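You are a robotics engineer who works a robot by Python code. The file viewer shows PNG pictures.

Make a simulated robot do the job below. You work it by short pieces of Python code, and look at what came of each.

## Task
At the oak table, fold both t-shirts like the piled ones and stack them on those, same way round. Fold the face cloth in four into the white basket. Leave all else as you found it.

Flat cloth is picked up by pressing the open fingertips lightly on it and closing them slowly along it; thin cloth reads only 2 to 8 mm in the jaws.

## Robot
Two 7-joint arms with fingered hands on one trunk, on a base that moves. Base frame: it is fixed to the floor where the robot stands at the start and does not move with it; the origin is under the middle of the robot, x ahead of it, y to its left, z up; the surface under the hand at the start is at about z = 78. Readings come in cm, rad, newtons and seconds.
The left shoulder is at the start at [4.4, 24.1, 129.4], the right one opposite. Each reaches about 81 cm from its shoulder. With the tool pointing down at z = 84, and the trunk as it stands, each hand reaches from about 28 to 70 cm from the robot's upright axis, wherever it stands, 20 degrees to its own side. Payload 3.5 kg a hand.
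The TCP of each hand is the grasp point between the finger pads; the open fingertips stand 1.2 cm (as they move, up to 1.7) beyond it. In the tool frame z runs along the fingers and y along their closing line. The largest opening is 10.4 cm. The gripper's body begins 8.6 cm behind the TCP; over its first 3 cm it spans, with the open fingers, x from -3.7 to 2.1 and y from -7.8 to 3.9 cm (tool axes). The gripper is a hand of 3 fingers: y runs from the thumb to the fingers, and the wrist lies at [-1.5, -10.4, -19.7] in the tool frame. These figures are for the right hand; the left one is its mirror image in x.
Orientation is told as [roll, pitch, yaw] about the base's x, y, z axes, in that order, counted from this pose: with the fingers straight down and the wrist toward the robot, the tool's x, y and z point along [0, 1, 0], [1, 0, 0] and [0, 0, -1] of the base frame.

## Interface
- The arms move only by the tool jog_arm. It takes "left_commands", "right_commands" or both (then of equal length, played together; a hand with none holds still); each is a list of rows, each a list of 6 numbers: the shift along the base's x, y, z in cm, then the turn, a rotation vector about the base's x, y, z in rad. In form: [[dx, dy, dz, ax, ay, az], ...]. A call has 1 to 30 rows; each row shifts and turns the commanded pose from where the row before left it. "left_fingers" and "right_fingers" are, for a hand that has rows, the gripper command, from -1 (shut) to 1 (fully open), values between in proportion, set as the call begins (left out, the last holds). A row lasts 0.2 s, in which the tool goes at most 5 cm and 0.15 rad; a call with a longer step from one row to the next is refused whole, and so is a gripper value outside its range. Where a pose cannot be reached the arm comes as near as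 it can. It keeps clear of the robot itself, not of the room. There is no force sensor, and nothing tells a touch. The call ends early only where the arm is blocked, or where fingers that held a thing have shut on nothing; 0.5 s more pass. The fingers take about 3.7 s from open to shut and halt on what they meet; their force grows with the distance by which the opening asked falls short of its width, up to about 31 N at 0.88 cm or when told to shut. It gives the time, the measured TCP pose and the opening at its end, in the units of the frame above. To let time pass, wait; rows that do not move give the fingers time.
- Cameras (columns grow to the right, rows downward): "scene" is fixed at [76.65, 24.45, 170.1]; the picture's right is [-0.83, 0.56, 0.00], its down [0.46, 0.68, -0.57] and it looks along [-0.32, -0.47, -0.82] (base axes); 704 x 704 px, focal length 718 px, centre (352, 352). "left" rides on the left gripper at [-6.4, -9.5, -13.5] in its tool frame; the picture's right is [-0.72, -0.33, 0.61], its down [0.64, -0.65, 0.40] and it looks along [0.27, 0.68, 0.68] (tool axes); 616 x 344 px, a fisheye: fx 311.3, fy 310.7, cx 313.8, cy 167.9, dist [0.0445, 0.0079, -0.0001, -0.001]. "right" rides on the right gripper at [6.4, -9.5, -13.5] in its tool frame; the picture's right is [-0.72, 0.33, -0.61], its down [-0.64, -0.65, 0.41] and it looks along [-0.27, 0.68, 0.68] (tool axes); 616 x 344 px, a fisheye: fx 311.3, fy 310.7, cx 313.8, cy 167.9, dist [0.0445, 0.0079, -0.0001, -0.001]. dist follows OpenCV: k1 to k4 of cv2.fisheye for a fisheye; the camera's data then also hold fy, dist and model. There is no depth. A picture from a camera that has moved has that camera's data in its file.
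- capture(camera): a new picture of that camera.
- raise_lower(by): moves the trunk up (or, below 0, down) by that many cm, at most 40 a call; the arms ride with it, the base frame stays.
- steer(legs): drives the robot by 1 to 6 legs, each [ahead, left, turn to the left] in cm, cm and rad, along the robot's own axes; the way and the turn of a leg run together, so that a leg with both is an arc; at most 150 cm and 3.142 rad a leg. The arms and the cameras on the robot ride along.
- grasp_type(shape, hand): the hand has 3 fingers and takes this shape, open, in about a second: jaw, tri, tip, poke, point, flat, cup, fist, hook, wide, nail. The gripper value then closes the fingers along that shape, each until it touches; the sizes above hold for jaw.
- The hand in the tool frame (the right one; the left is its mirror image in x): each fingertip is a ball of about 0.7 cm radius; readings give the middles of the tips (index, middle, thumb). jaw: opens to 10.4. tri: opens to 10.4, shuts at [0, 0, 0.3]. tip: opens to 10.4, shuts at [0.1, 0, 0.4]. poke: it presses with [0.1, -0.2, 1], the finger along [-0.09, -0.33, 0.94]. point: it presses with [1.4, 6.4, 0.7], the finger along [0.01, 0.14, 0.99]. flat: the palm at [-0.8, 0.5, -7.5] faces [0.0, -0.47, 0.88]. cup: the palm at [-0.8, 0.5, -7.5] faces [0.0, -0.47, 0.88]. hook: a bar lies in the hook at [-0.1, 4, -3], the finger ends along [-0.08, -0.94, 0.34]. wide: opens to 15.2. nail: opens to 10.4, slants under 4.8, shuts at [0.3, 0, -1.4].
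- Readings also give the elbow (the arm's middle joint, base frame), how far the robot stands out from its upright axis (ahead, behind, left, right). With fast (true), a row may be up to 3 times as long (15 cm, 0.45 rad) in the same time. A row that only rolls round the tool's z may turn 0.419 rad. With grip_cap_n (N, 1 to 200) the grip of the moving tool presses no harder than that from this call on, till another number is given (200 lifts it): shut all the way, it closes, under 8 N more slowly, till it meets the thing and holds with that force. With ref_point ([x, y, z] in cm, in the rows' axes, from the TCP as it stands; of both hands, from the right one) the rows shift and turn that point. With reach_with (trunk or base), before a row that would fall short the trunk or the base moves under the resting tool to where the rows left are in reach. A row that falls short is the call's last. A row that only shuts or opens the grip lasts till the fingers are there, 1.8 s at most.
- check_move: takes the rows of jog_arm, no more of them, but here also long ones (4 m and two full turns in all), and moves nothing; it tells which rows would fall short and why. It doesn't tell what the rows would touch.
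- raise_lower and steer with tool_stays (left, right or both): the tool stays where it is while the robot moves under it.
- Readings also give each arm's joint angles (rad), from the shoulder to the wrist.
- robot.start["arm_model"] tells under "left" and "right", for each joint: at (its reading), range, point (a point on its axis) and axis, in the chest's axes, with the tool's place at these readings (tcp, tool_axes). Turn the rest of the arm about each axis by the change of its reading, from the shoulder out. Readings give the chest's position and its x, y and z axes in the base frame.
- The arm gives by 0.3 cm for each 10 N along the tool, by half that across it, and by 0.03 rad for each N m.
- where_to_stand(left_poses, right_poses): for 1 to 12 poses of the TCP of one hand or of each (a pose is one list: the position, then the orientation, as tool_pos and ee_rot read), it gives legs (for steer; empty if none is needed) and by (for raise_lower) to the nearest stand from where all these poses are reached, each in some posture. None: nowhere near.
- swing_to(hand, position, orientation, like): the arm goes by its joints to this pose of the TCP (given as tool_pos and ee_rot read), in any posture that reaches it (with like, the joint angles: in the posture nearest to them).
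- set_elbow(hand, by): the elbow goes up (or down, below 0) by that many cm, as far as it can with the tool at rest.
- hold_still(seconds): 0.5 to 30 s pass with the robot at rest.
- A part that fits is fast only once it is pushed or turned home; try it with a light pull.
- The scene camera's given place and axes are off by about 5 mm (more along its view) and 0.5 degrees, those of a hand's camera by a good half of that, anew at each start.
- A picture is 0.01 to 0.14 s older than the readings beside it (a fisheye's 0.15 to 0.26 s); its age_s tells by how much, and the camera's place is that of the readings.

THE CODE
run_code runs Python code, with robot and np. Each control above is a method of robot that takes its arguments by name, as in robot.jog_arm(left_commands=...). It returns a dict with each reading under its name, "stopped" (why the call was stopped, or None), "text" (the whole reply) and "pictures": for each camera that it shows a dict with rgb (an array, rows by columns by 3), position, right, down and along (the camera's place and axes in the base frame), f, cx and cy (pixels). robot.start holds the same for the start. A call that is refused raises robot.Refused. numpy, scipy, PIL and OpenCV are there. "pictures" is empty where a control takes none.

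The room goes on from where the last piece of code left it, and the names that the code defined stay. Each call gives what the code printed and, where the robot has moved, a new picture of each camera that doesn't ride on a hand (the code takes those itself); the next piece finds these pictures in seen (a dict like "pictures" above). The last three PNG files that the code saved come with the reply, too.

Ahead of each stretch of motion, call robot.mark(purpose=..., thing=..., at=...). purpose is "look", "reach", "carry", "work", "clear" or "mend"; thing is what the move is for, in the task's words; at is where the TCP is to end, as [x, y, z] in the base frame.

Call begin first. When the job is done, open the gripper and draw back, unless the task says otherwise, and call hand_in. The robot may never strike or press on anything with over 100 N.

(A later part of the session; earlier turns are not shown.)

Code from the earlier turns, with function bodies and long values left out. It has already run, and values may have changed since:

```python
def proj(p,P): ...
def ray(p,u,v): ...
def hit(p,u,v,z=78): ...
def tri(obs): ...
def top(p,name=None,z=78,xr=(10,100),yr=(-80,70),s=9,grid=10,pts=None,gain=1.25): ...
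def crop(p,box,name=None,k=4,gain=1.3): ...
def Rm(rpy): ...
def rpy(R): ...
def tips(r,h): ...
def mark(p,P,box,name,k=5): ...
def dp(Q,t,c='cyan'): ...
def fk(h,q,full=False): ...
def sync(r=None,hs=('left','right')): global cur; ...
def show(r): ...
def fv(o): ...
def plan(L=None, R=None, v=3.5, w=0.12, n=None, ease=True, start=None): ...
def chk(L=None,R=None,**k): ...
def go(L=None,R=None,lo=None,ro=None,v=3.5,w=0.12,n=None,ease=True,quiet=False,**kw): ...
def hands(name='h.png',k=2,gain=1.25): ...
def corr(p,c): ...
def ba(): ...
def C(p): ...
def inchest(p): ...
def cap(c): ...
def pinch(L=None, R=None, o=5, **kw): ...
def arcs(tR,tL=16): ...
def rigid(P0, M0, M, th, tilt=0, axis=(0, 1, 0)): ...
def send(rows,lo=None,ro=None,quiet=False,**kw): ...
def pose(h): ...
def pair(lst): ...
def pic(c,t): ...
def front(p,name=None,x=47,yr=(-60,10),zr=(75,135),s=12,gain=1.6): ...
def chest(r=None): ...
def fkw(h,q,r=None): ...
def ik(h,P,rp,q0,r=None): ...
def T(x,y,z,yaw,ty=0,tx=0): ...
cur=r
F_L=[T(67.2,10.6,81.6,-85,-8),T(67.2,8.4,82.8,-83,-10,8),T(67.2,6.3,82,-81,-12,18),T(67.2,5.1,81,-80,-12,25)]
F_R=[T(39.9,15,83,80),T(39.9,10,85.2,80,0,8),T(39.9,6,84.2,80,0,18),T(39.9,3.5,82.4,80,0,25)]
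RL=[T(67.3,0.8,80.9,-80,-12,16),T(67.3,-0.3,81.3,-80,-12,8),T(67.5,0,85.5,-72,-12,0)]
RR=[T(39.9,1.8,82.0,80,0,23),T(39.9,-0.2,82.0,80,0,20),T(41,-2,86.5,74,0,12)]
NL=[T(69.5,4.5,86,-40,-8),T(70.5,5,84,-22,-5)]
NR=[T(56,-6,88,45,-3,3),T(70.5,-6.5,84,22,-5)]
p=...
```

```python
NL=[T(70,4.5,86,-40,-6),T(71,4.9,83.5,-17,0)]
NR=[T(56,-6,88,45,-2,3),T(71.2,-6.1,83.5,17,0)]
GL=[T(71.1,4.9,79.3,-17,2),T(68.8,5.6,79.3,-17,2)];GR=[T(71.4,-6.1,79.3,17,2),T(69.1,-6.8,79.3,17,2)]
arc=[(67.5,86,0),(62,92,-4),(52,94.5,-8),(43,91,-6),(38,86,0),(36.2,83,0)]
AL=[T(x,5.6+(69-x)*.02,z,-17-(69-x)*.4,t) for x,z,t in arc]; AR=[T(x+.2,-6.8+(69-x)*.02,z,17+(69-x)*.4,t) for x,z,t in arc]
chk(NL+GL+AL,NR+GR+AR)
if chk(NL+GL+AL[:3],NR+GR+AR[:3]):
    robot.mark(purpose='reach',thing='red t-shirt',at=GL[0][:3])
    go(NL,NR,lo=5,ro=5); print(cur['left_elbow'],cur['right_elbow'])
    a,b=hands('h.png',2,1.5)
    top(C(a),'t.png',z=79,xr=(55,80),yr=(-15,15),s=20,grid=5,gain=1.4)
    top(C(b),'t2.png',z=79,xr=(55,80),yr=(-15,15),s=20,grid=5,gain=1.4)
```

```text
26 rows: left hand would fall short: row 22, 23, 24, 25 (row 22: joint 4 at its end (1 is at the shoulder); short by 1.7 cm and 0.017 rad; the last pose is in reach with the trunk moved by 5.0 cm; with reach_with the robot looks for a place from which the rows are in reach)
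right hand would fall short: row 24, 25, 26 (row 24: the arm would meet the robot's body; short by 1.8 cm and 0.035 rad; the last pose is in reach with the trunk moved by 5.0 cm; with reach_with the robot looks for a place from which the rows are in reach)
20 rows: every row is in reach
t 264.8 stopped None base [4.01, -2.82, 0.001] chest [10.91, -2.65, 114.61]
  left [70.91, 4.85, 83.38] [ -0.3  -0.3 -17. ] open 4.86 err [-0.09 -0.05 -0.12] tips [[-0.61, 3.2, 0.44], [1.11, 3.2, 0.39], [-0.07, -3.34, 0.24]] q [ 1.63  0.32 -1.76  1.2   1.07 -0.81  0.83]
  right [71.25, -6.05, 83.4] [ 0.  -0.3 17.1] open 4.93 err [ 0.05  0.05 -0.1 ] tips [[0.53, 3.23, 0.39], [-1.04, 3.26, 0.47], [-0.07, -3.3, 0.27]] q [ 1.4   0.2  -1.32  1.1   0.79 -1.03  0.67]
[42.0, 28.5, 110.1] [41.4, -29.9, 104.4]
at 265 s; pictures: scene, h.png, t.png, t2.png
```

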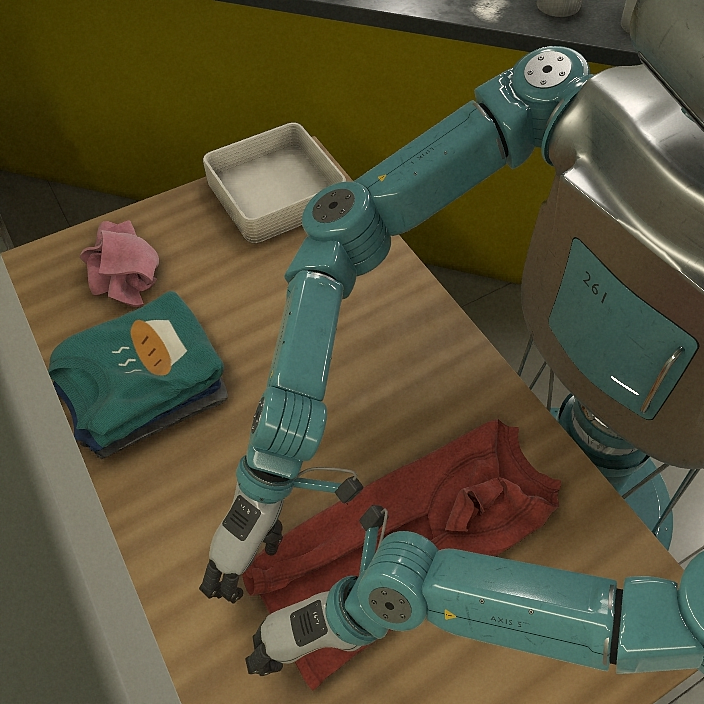

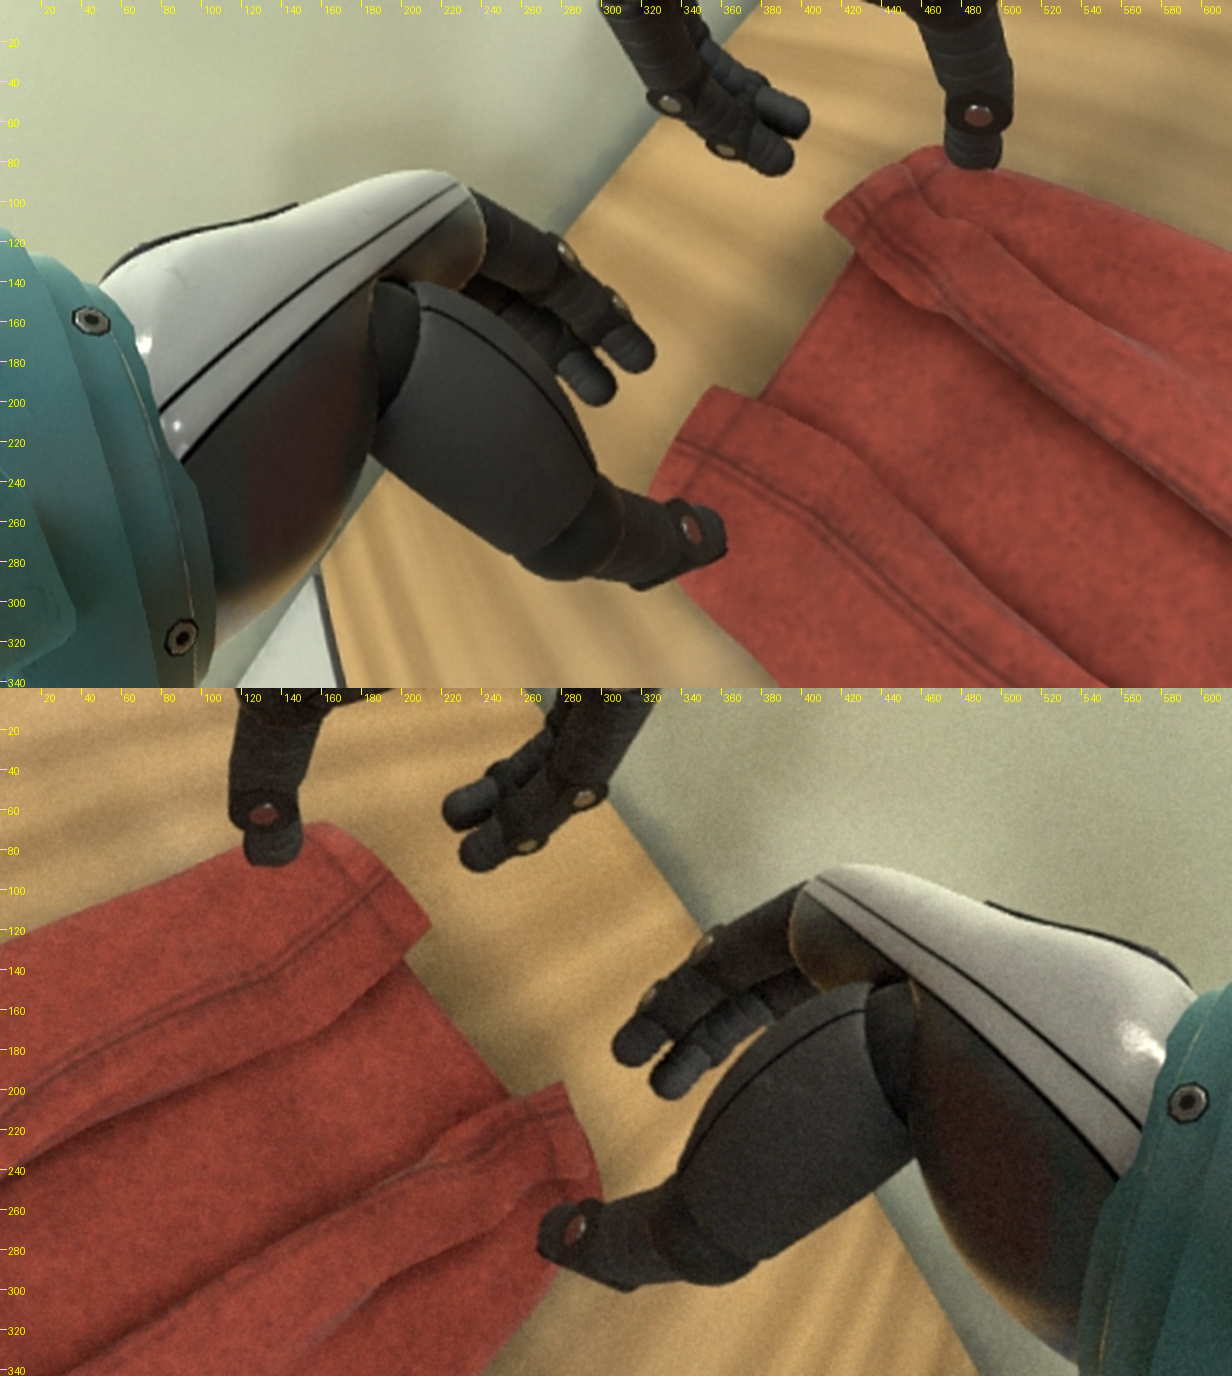

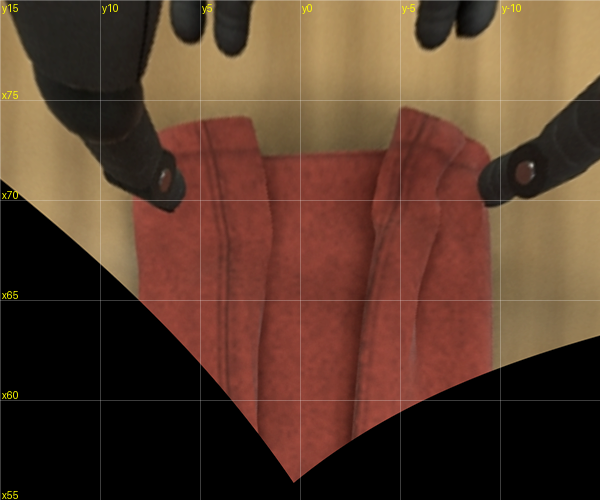

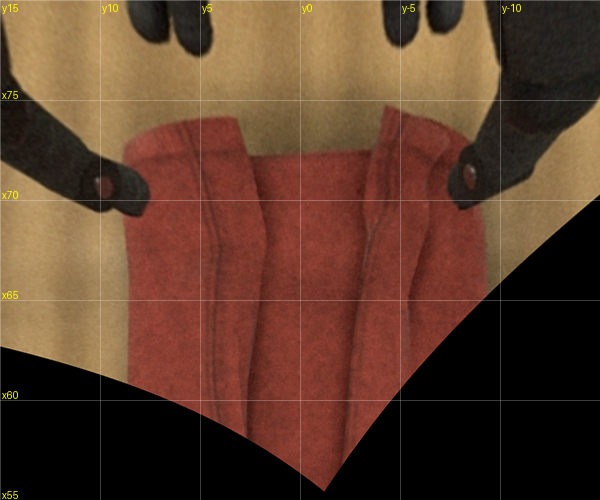

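```python
go([T(71.6,4.9,79.3,-17,2)],[T(71.9,-6.1,79.3,17,2)],n=4,quiet=True)
pinch([-2.3,0.7,0],[-2.3,-0.7,0],quiet=True)
arc=[(68,85.5,0),(63,91,-4),(57,93.7,-8)]
AL=[T(x,5.6+(69-x)*.02,z,-17-(69-x)*.2,t) for x,z,t in arc]; AR=[T(x+.3,-6.8+(69-x)*.02,z,17+(69-x)*.2,t) for x,z,t in arc]
robot.mark(purpose='work',thing='red t-shirt',at=[36.2,6.2,83])
go(AL,AR,v=3)
a,b=hands('h.png',2,1.5)
```

```text
t 270.8 stopped None base [4.01, -2.82, 0.001] chest [10.92, -2.64, 114.62]
  left [56.88, 5.77, 93.64] [  2.7  -7.8 -19.7] open 0.0 err [-0.12 -0.07 -0.06] tips [[-0.81, 0.22, 0.41], [1.09, 0.34, 0.6], [0.02, -1.3, 0.34]] q [ 1.83  0.66 -1.74  2.1   0.79 -1.18  1.3 ]
  right [57.25, -6.51, 93.64] [-2.8 -7.9 19.5] open 0.0 err [-0.05  0.05 -0.06] tips [[0.18, 0.45, 0.39], [-1.16, 0.34, 0.51], [-0.11, -1.06, 0.18]] q [ 1.43  0.49 -1.3   2.02  0.64 -1.47  1.07]
at 271 s; pictures: scene, h.png
```

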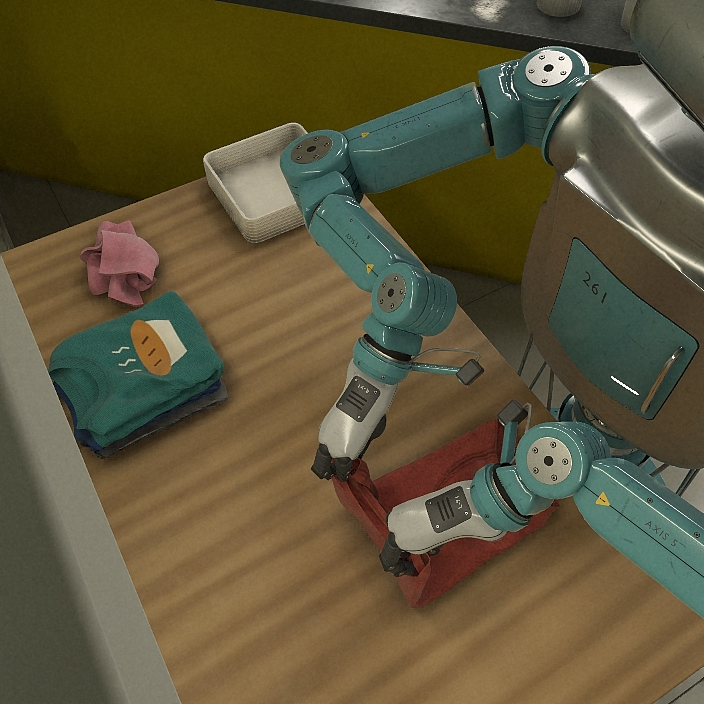

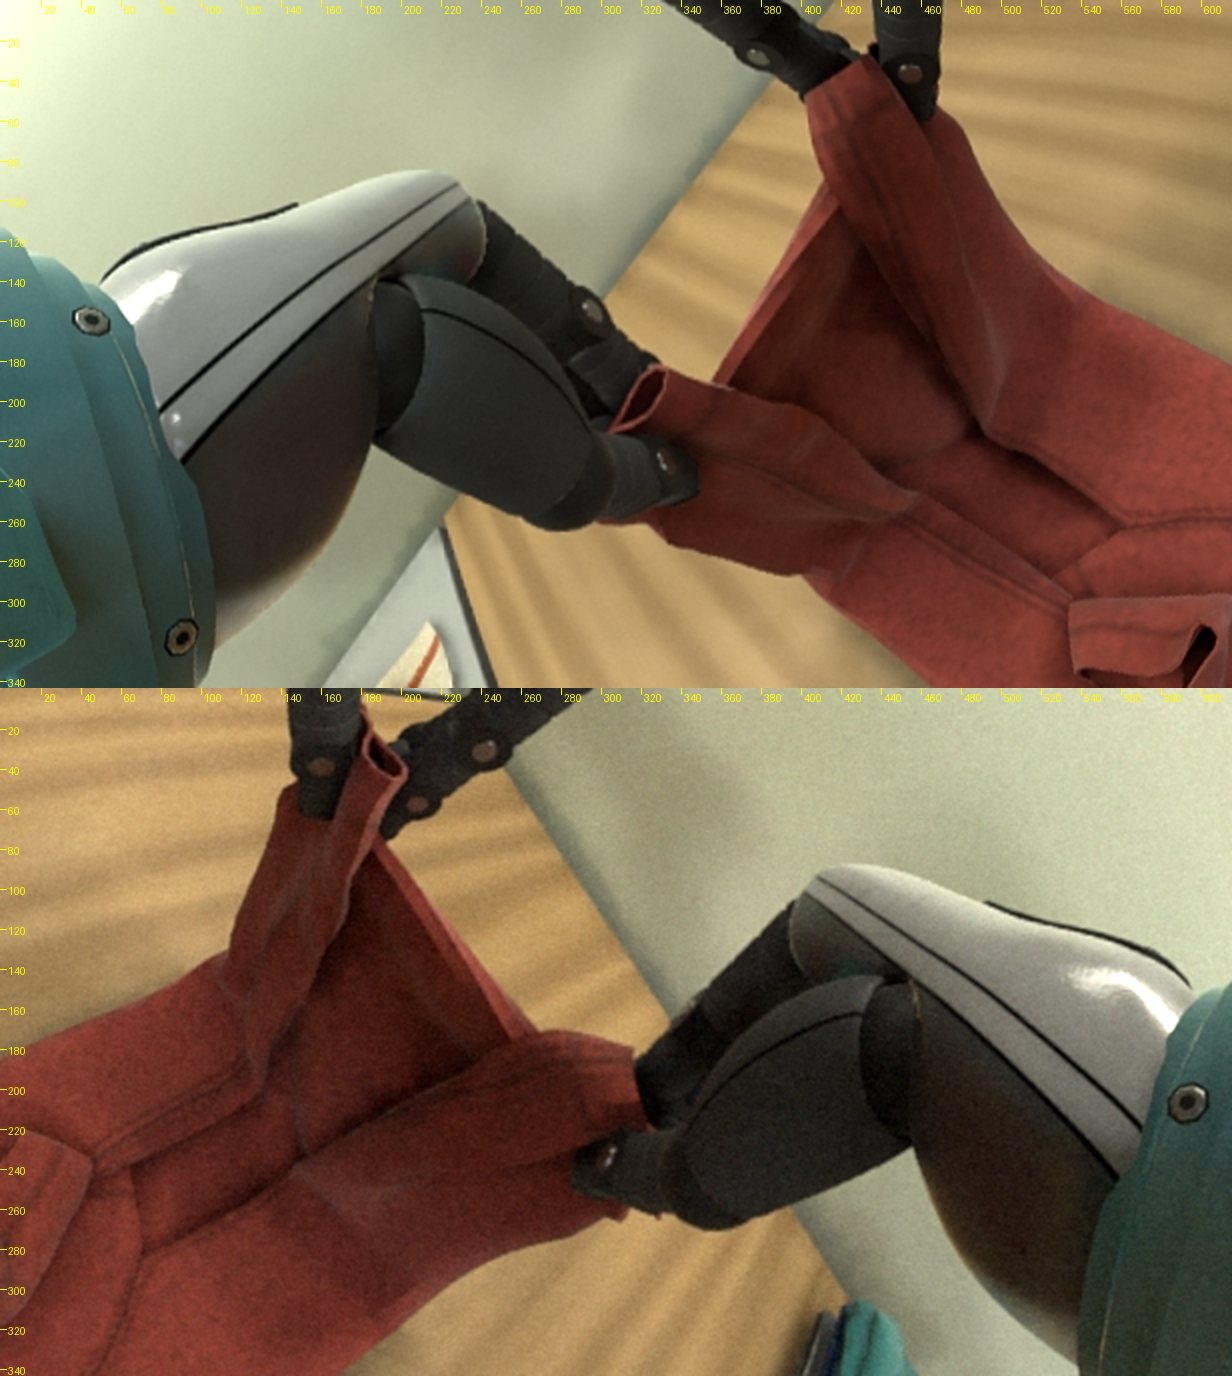

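```python
r=robot.steer(legs=[[-10,0,0]]); sync(r); show(r)
arc=[(42,90.3,-13),(38,86,-18),(36,83,-22)]
AL=[T(x,6.1,z,-22,t) for x,z,t in arc]; AR=[T(x+.3,-6.0,z,22,t) for x,z,t in arc]
if chk(AL,AR,v=2.5): go(AL,AR,v=2.5)
print(cur['left_elbow'],cur['right_elbow'])
a,b=hands('h.png',2,1.5)
p=cap('scene'); top(C(p),'t.png',z=79.8,xr=(18,70),yr=(-26,26),s=20,grid=5,gain=1.5)
```

```text
t 272.8 stopped None base [-5.6, -2.96, 0.001] chest [0.89, -2.67, 114.63]
  left [46.91, 5.81, 93.64] [  2.7  -7.8 -19.5] open 0.0 err [0. 0. 0.] tips [[-0.81, 0.22, 0.41], [1.09, 0.34, 0.6], [0.02, -1.3, 0.34]] q [ 1.83  0.66 -1.74  2.1   0.79 -1.18  1.3 ]
  right [47.27, -6.5, 93.64] [-2.8 -7.8 19.6] open 0.0 err [0. 0. 0.] tips [[0.18, 0.45, 0.39], [-1.16, 0.34, 0.51], [-0.11, -1.06, 0.18]] q [ 1.43  0.49 -1.3   2.02  0.64 -1.47  1.07]
8 rows: every row is in reach
t 274.9 stopped None base [-5.62, -2.96, 0.001] chest [0.91, -2.67, 114.59]
  left [35.99, 6.1, 82.99] [  8.6 -20.5 -23.5] open 0.0 err [-0.01  0.   -0.01] tips [[-0.81, 0.22, 0.41], [1.09, 0.34, 0.6], [0.02, -1.3, 0.34]] q [ 1.44  0.65 -2.03  2.42 -0.1  -1.52  1.61]
  right [36.27, -5.97, 83.08] [ -8.5 -20.2  23.4] open 0.0 err [-0.03  0.03  0.08] tips [[0.18, 0.45, 0.39], [-1.16, 0.34, 0.51], [-0.11, -1.06, 0.18]] q [ 1.11  0.51 -1.67  2.32 -0.13 -1.6   1.32]
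[26.7, 37.6, 105.1] [25.1, -38.9, 97.5]
at 276 s; pictures: scene, h.png, t.png
```

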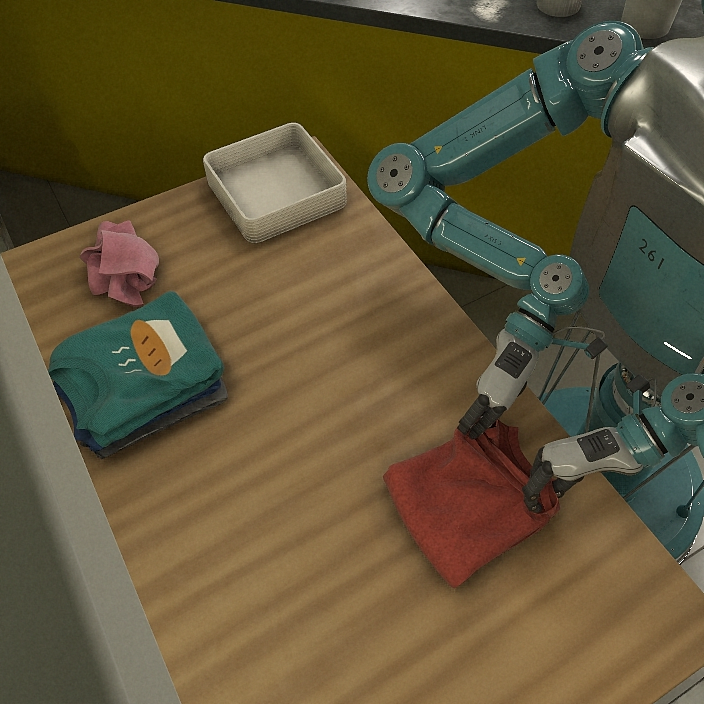

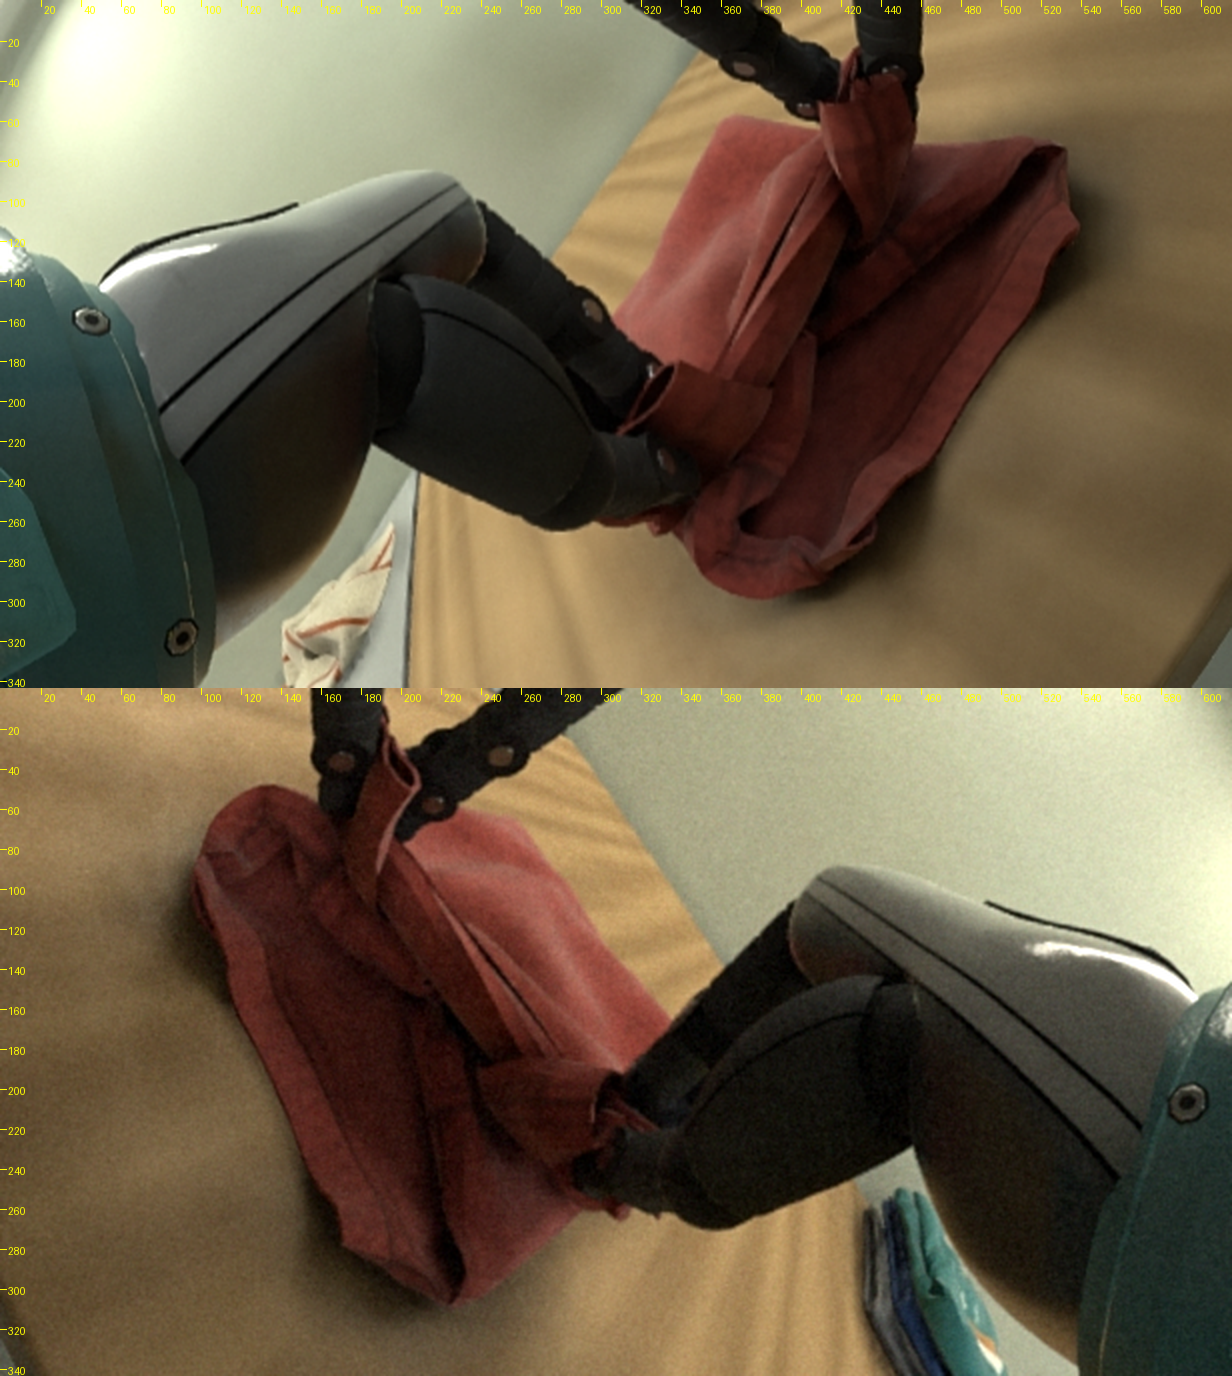

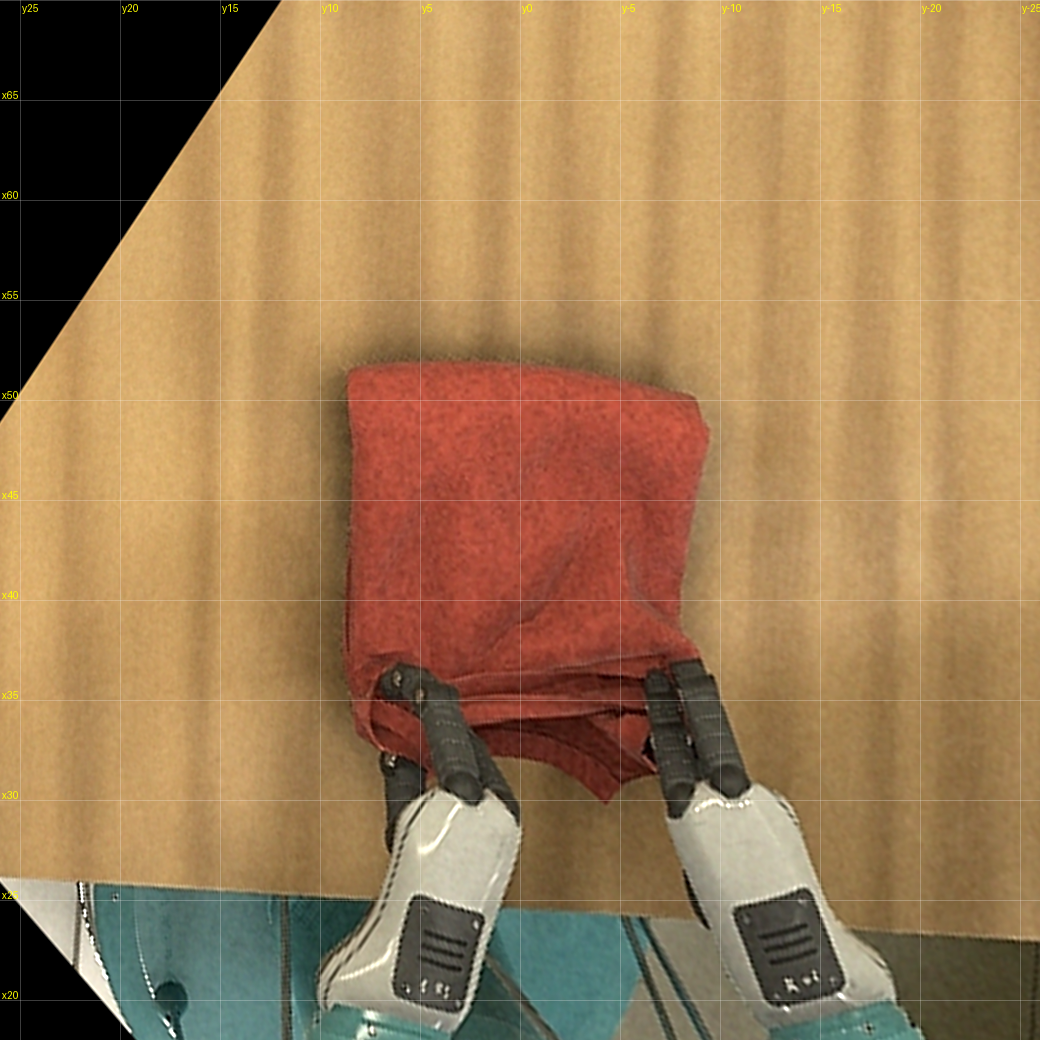

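```python
arc=[(34.5,82.6,-20),(31.5,82.5,-14),(30.5,84,-8),(31.5,87.5,-5)]
AL=[T(x,6.3+(36-x)*.15,z,-24,t) for x,z,t in arc]; AR=[T(x+.3,-6.1-(36-x)*.15,z,24,t) for x,z,t in arc]
if chk(AL,AR,n=10):
    robot.mark(purpose='clear',thing='red t-shirt',at=AL[-1][:3])
    go(AL,AR,lo=3.2,ro=3.2,n=10)
a,b=hands('h.png',2,1.5)
p=cap('scene'); top(C(p),'t.png',z=79.8,xr=(18,70),yr=(-26,26),s=20,grid=5,gain=1.5)
```

```text
10 rows: left hand would fall short: row 4, 5, 6, 7, 8, 9 (row 4: joint 4 at its end (1 is at the shoulder); short by 0.6 cm and 0.017 rad; the last pose is in reach with the trunk moved by 5.0 cm; with reach_with the robot looks for a place from which the rows are in reach)
at 276 s; pictures: scene, h.png, t.png
```

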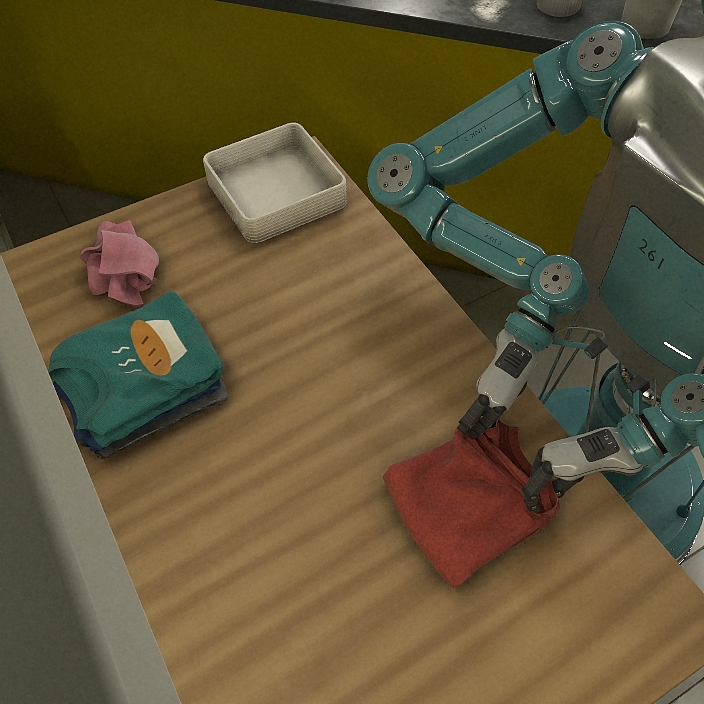

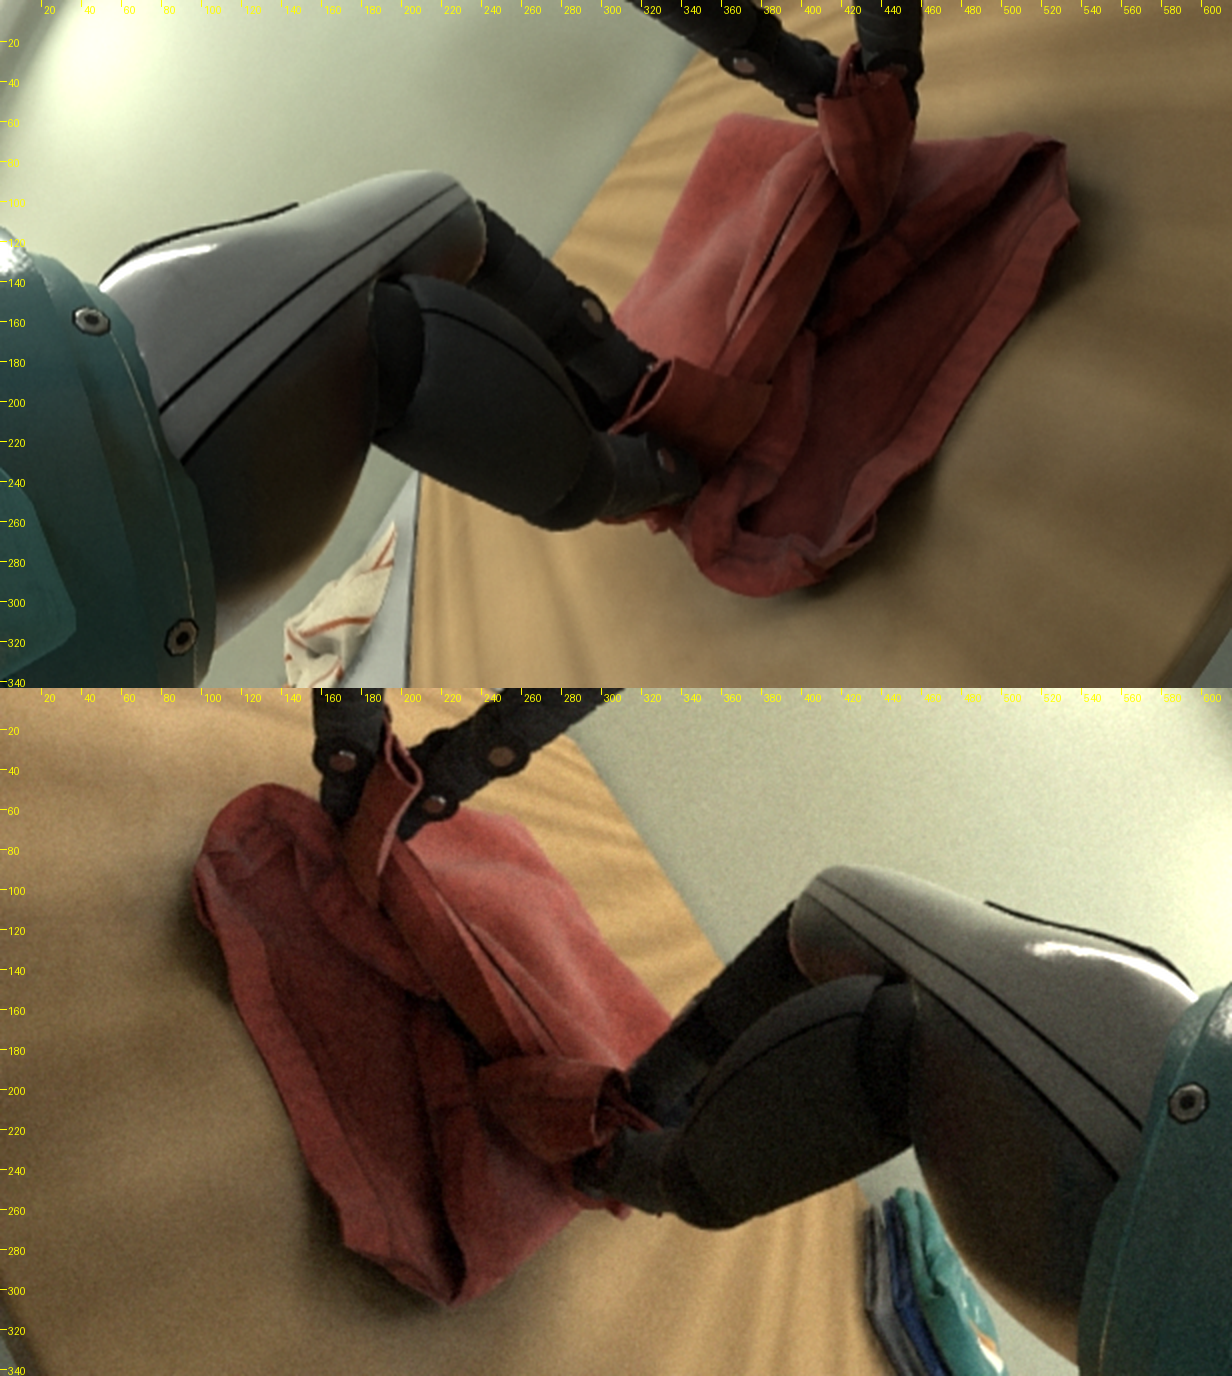

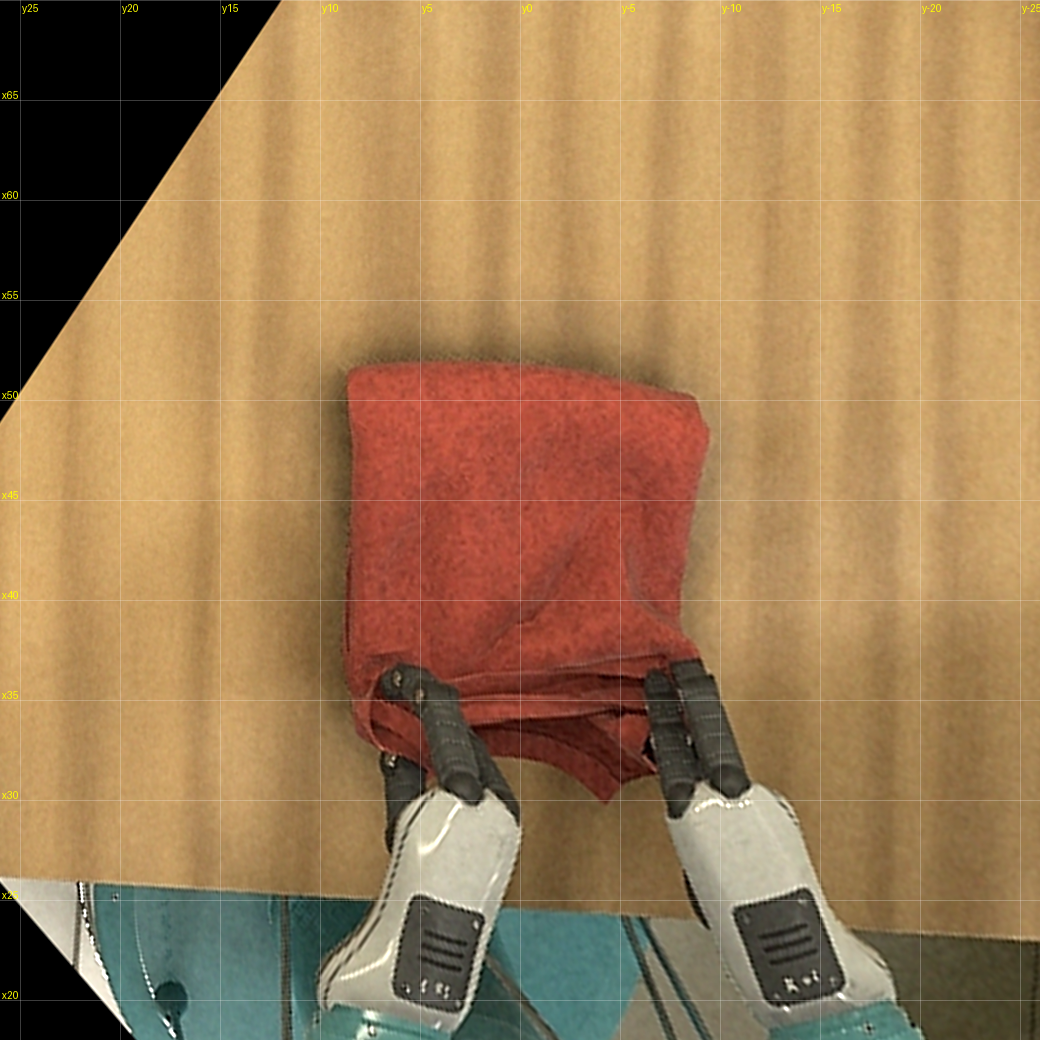

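```python
arc=[(34.6,82.6,-15),(31.7,82.5,-2),(30.7,84,7),(32,87.3,10)]
AL=[T(x,6.1+(36-x)*.05,z,-22,t) for x,z,t in arc]; AR=[T(x+.3,-6.0-(36-x)*.05,z,22,t) for x,z,t in arc]
if chk(AL,AR,n=10):
    robot.mark(purpose='clear',thing='red t-shirt',at=AL[-1][:3])
    go(AL,AR,lo=3.2,ro=3.2,n=10)
a,b=hands('h.png',2,1.5)
p=cap('scene'); top(C(p),'t.png',z=79.8,xr=(18,70),yr=(-26,26),s=20,grid=5,gain=1.5)
```

```text
10 rows: every row is in reach
t 278.1 stopped None base [-5.62, -2.96, 0.001] chest [0.87, -2.66, 114.66]
  left [32.0, 6.32, 87.34] [ -3.6   9.2 -22.2] open 3.17 err [0.   0.02 0.04] tips [[-0.62, 2.31, 0.42], [1.14, 2.29, 0.4], [0.01, -2.4, 0.25]] q [ 1.69  0.72 -1.76  2.41  0.9  -1.29  1.43]
  right [32.28, -6.2, 87.37] [ 3.9  9.3 22.2] open 3.17 err [-0.02  0.    0.07] tips [[0.64, 2.3, 0.4], [-1.09, 2.21, 0.4], [0.0, -2.43, 0.27]] q [ 1.23  0.5  -1.31  2.31  0.77 -1.66  1.25]
at 278 s; pictures: scene, h.png, t.png
```

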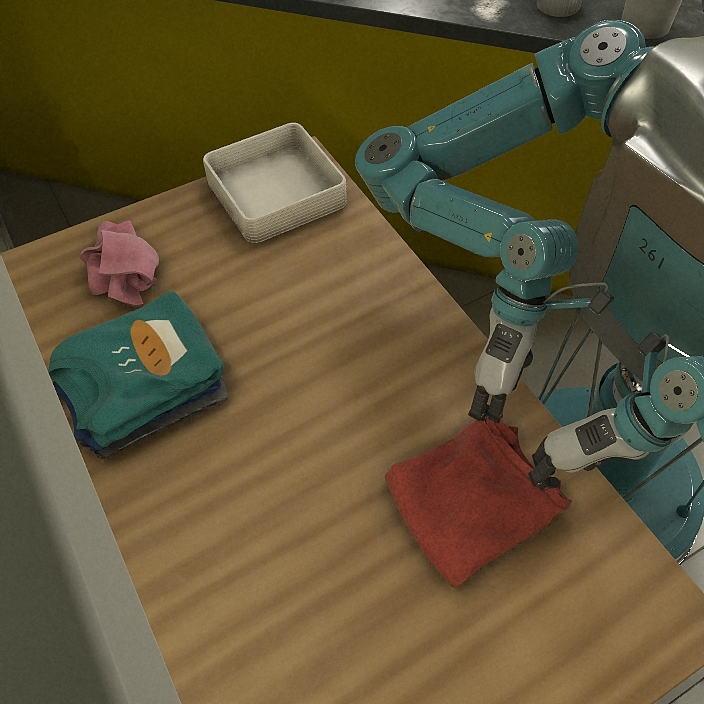

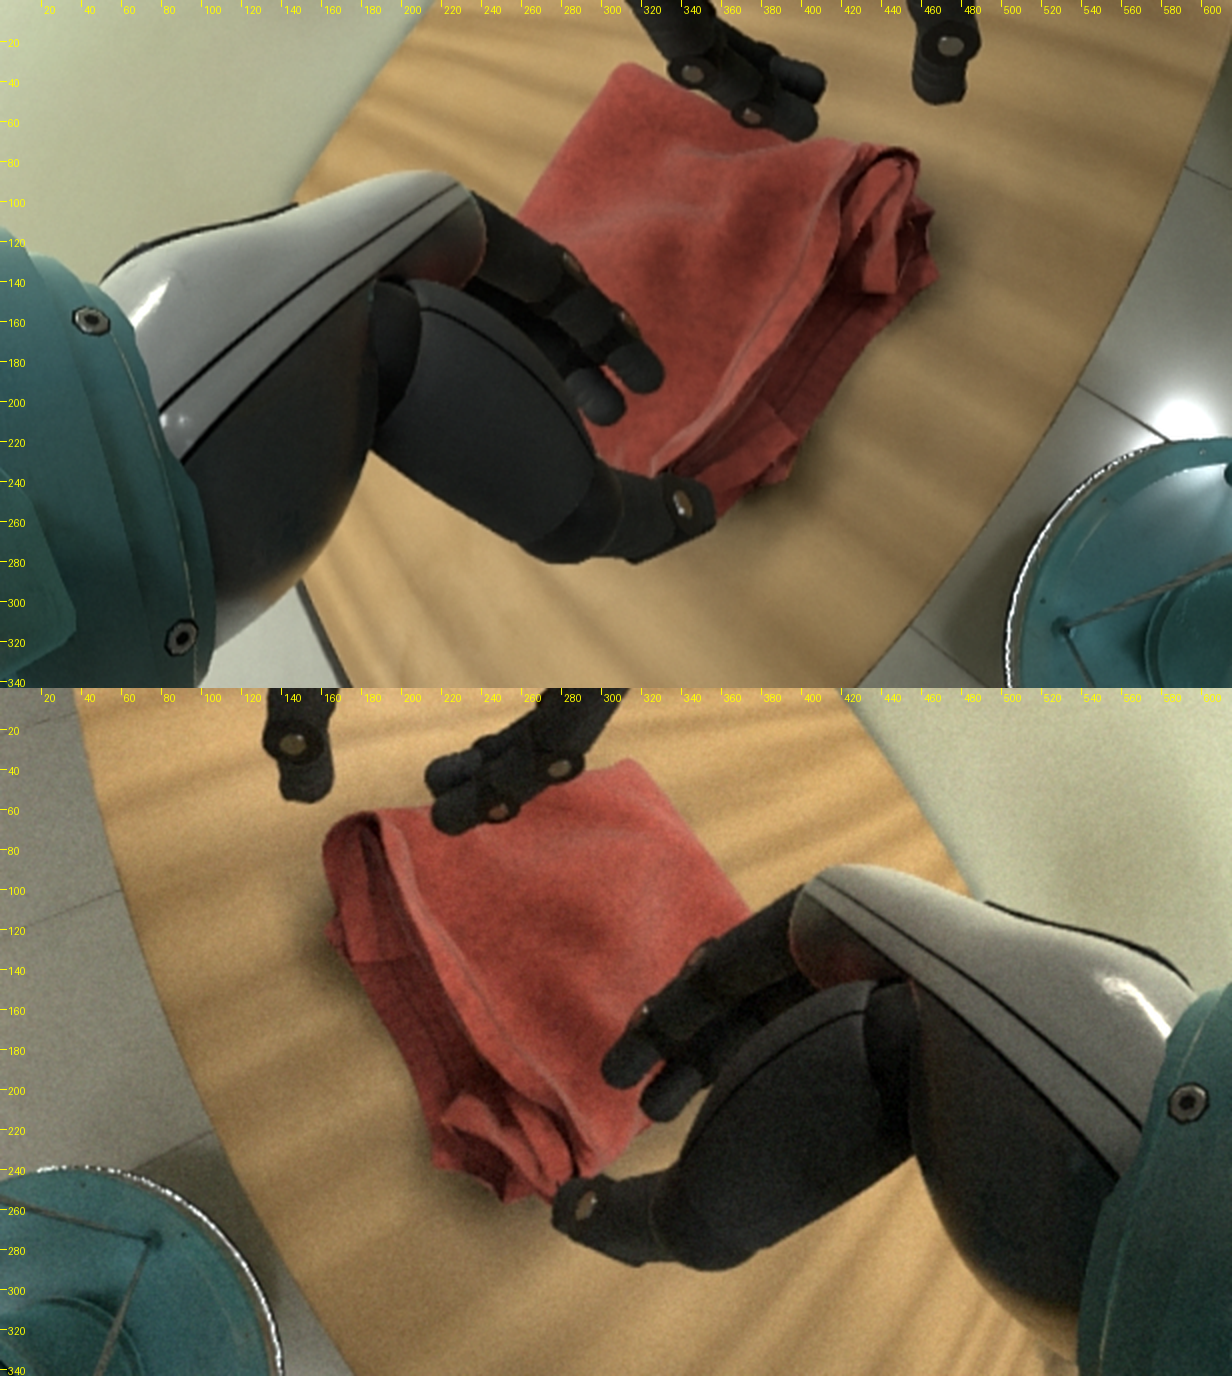

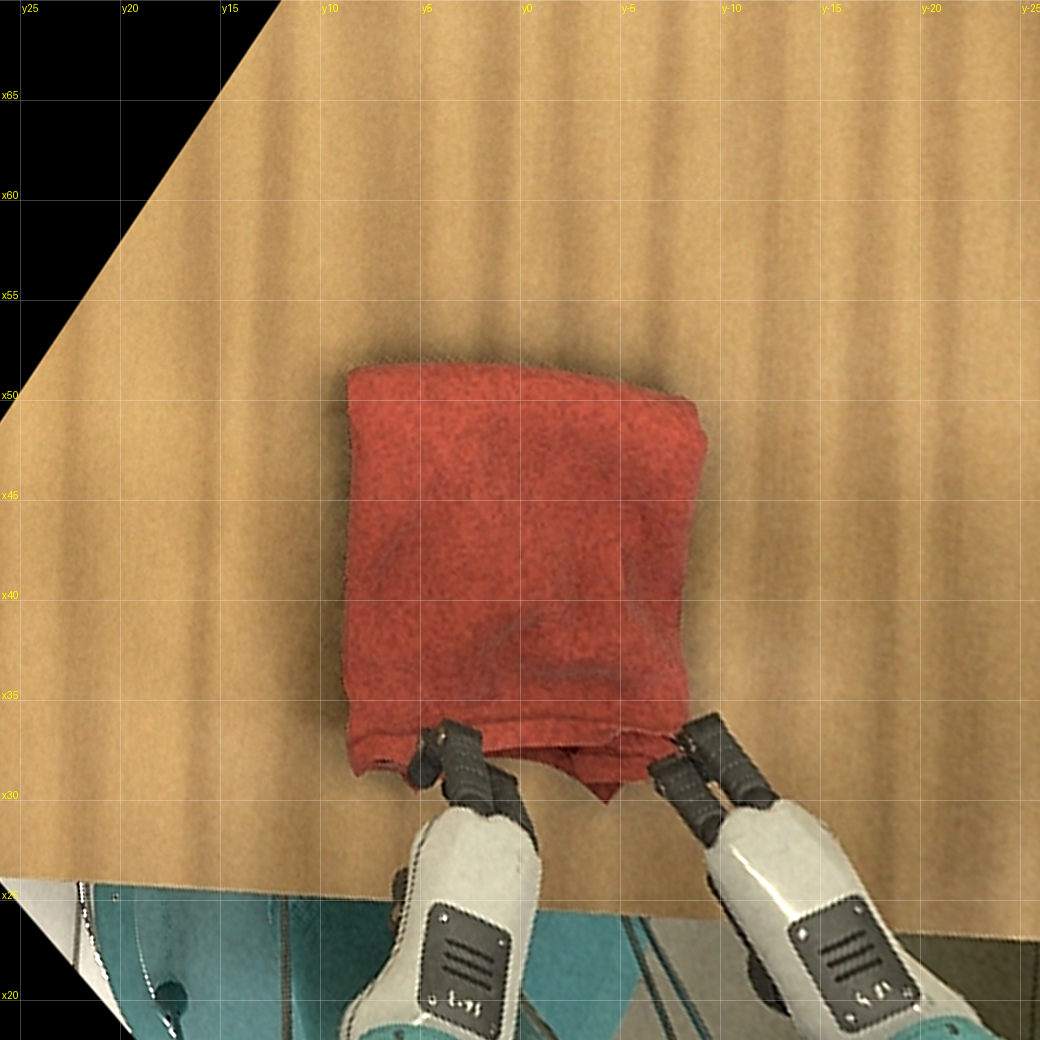

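```python
NL=[T(42,5.7,87.5,-19,6),T(50.4,5.2,84.5,-17,3.5)]
NR=[T(42,-5.7,87.5,19,6),T(49.9,-5.4,84.5,17,3.5)]
GL=[T(50.5,5.2,79.4,-17,3.5),T(48.2,5.9,79.4,-17,3.5)];GR=[T(50,-5.4,79.4,17,3.5),T(47.7,-6.1,79.4,17,3.5)]
arc=[(47,86,0),(44.5,95,-5),(45,102,-8),(47,107.5,-10)]
AL=[T(x+.2,5.9,z+.2,-17,t) for x,z,t in arc]; AR=[T(x,-6.1,z,17,t) for x,z,t in arc]
if chk(NL+GL+AL,NR+GR+AR):
    robot.mark(purpose='reach',thing='red t-shirt',at=GL[0][:3])
    go(NL,NR,lo=5,ro=5); print(cur['left_elbow'],cur['right_elbow'])
    a,b=hands('h.png',2,1.5)
    print(np.round(tips(cur,'left'),1),np.round(tips(cur,'right'),1))
    top(C(a),'t.png',z=80,xr=(35,60),yr=(-15,15),s=20,grid=5,gain=1.4)
```

```text
18 rows: every row is in reach
t 280.2 stopped None base [-5.62, -2.97, 0.001] chest [0.89, -2.68, 114.61]
  left [50.39, 5.16, 84.47] [ -1.1   3.4 -16.8] open 4.8 err [-0.01 -0.04 -0.03] tips [[-0.68, 3.21, 0.3], [1.12, 3.28, 0.4], [-0.08, -3.34, 0.38]] q [ 1.66  0.52 -1.76  1.73  0.92 -1.03  1.14]
  right [49.9, -5.42, 84.48] [ 1.2  3.5 17.2] open 4.86 err [ 0.   -0.02 -0.02] tips [[0.58, 3.22, 0.39], [-1.09, 3.24, 0.43], [0.01, -3.34, 0.24]] q [ 1.3   0.37 -1.29  1.67  0.7  -1.33  0.95]
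[30.1, 34.1, 111.2] [29.5, -35.0, 102.2]
[[53.2  3.6 84. ]
 [53.8  5.3 83.9]
 [47.2  6.  84.3]] [[52.8 -3.9 83.9]
 [53.3 -5.5 83.8]
 [46.7 -6.4 84.4]]
at 280 s; pictures: scene, h.png, t.png
```

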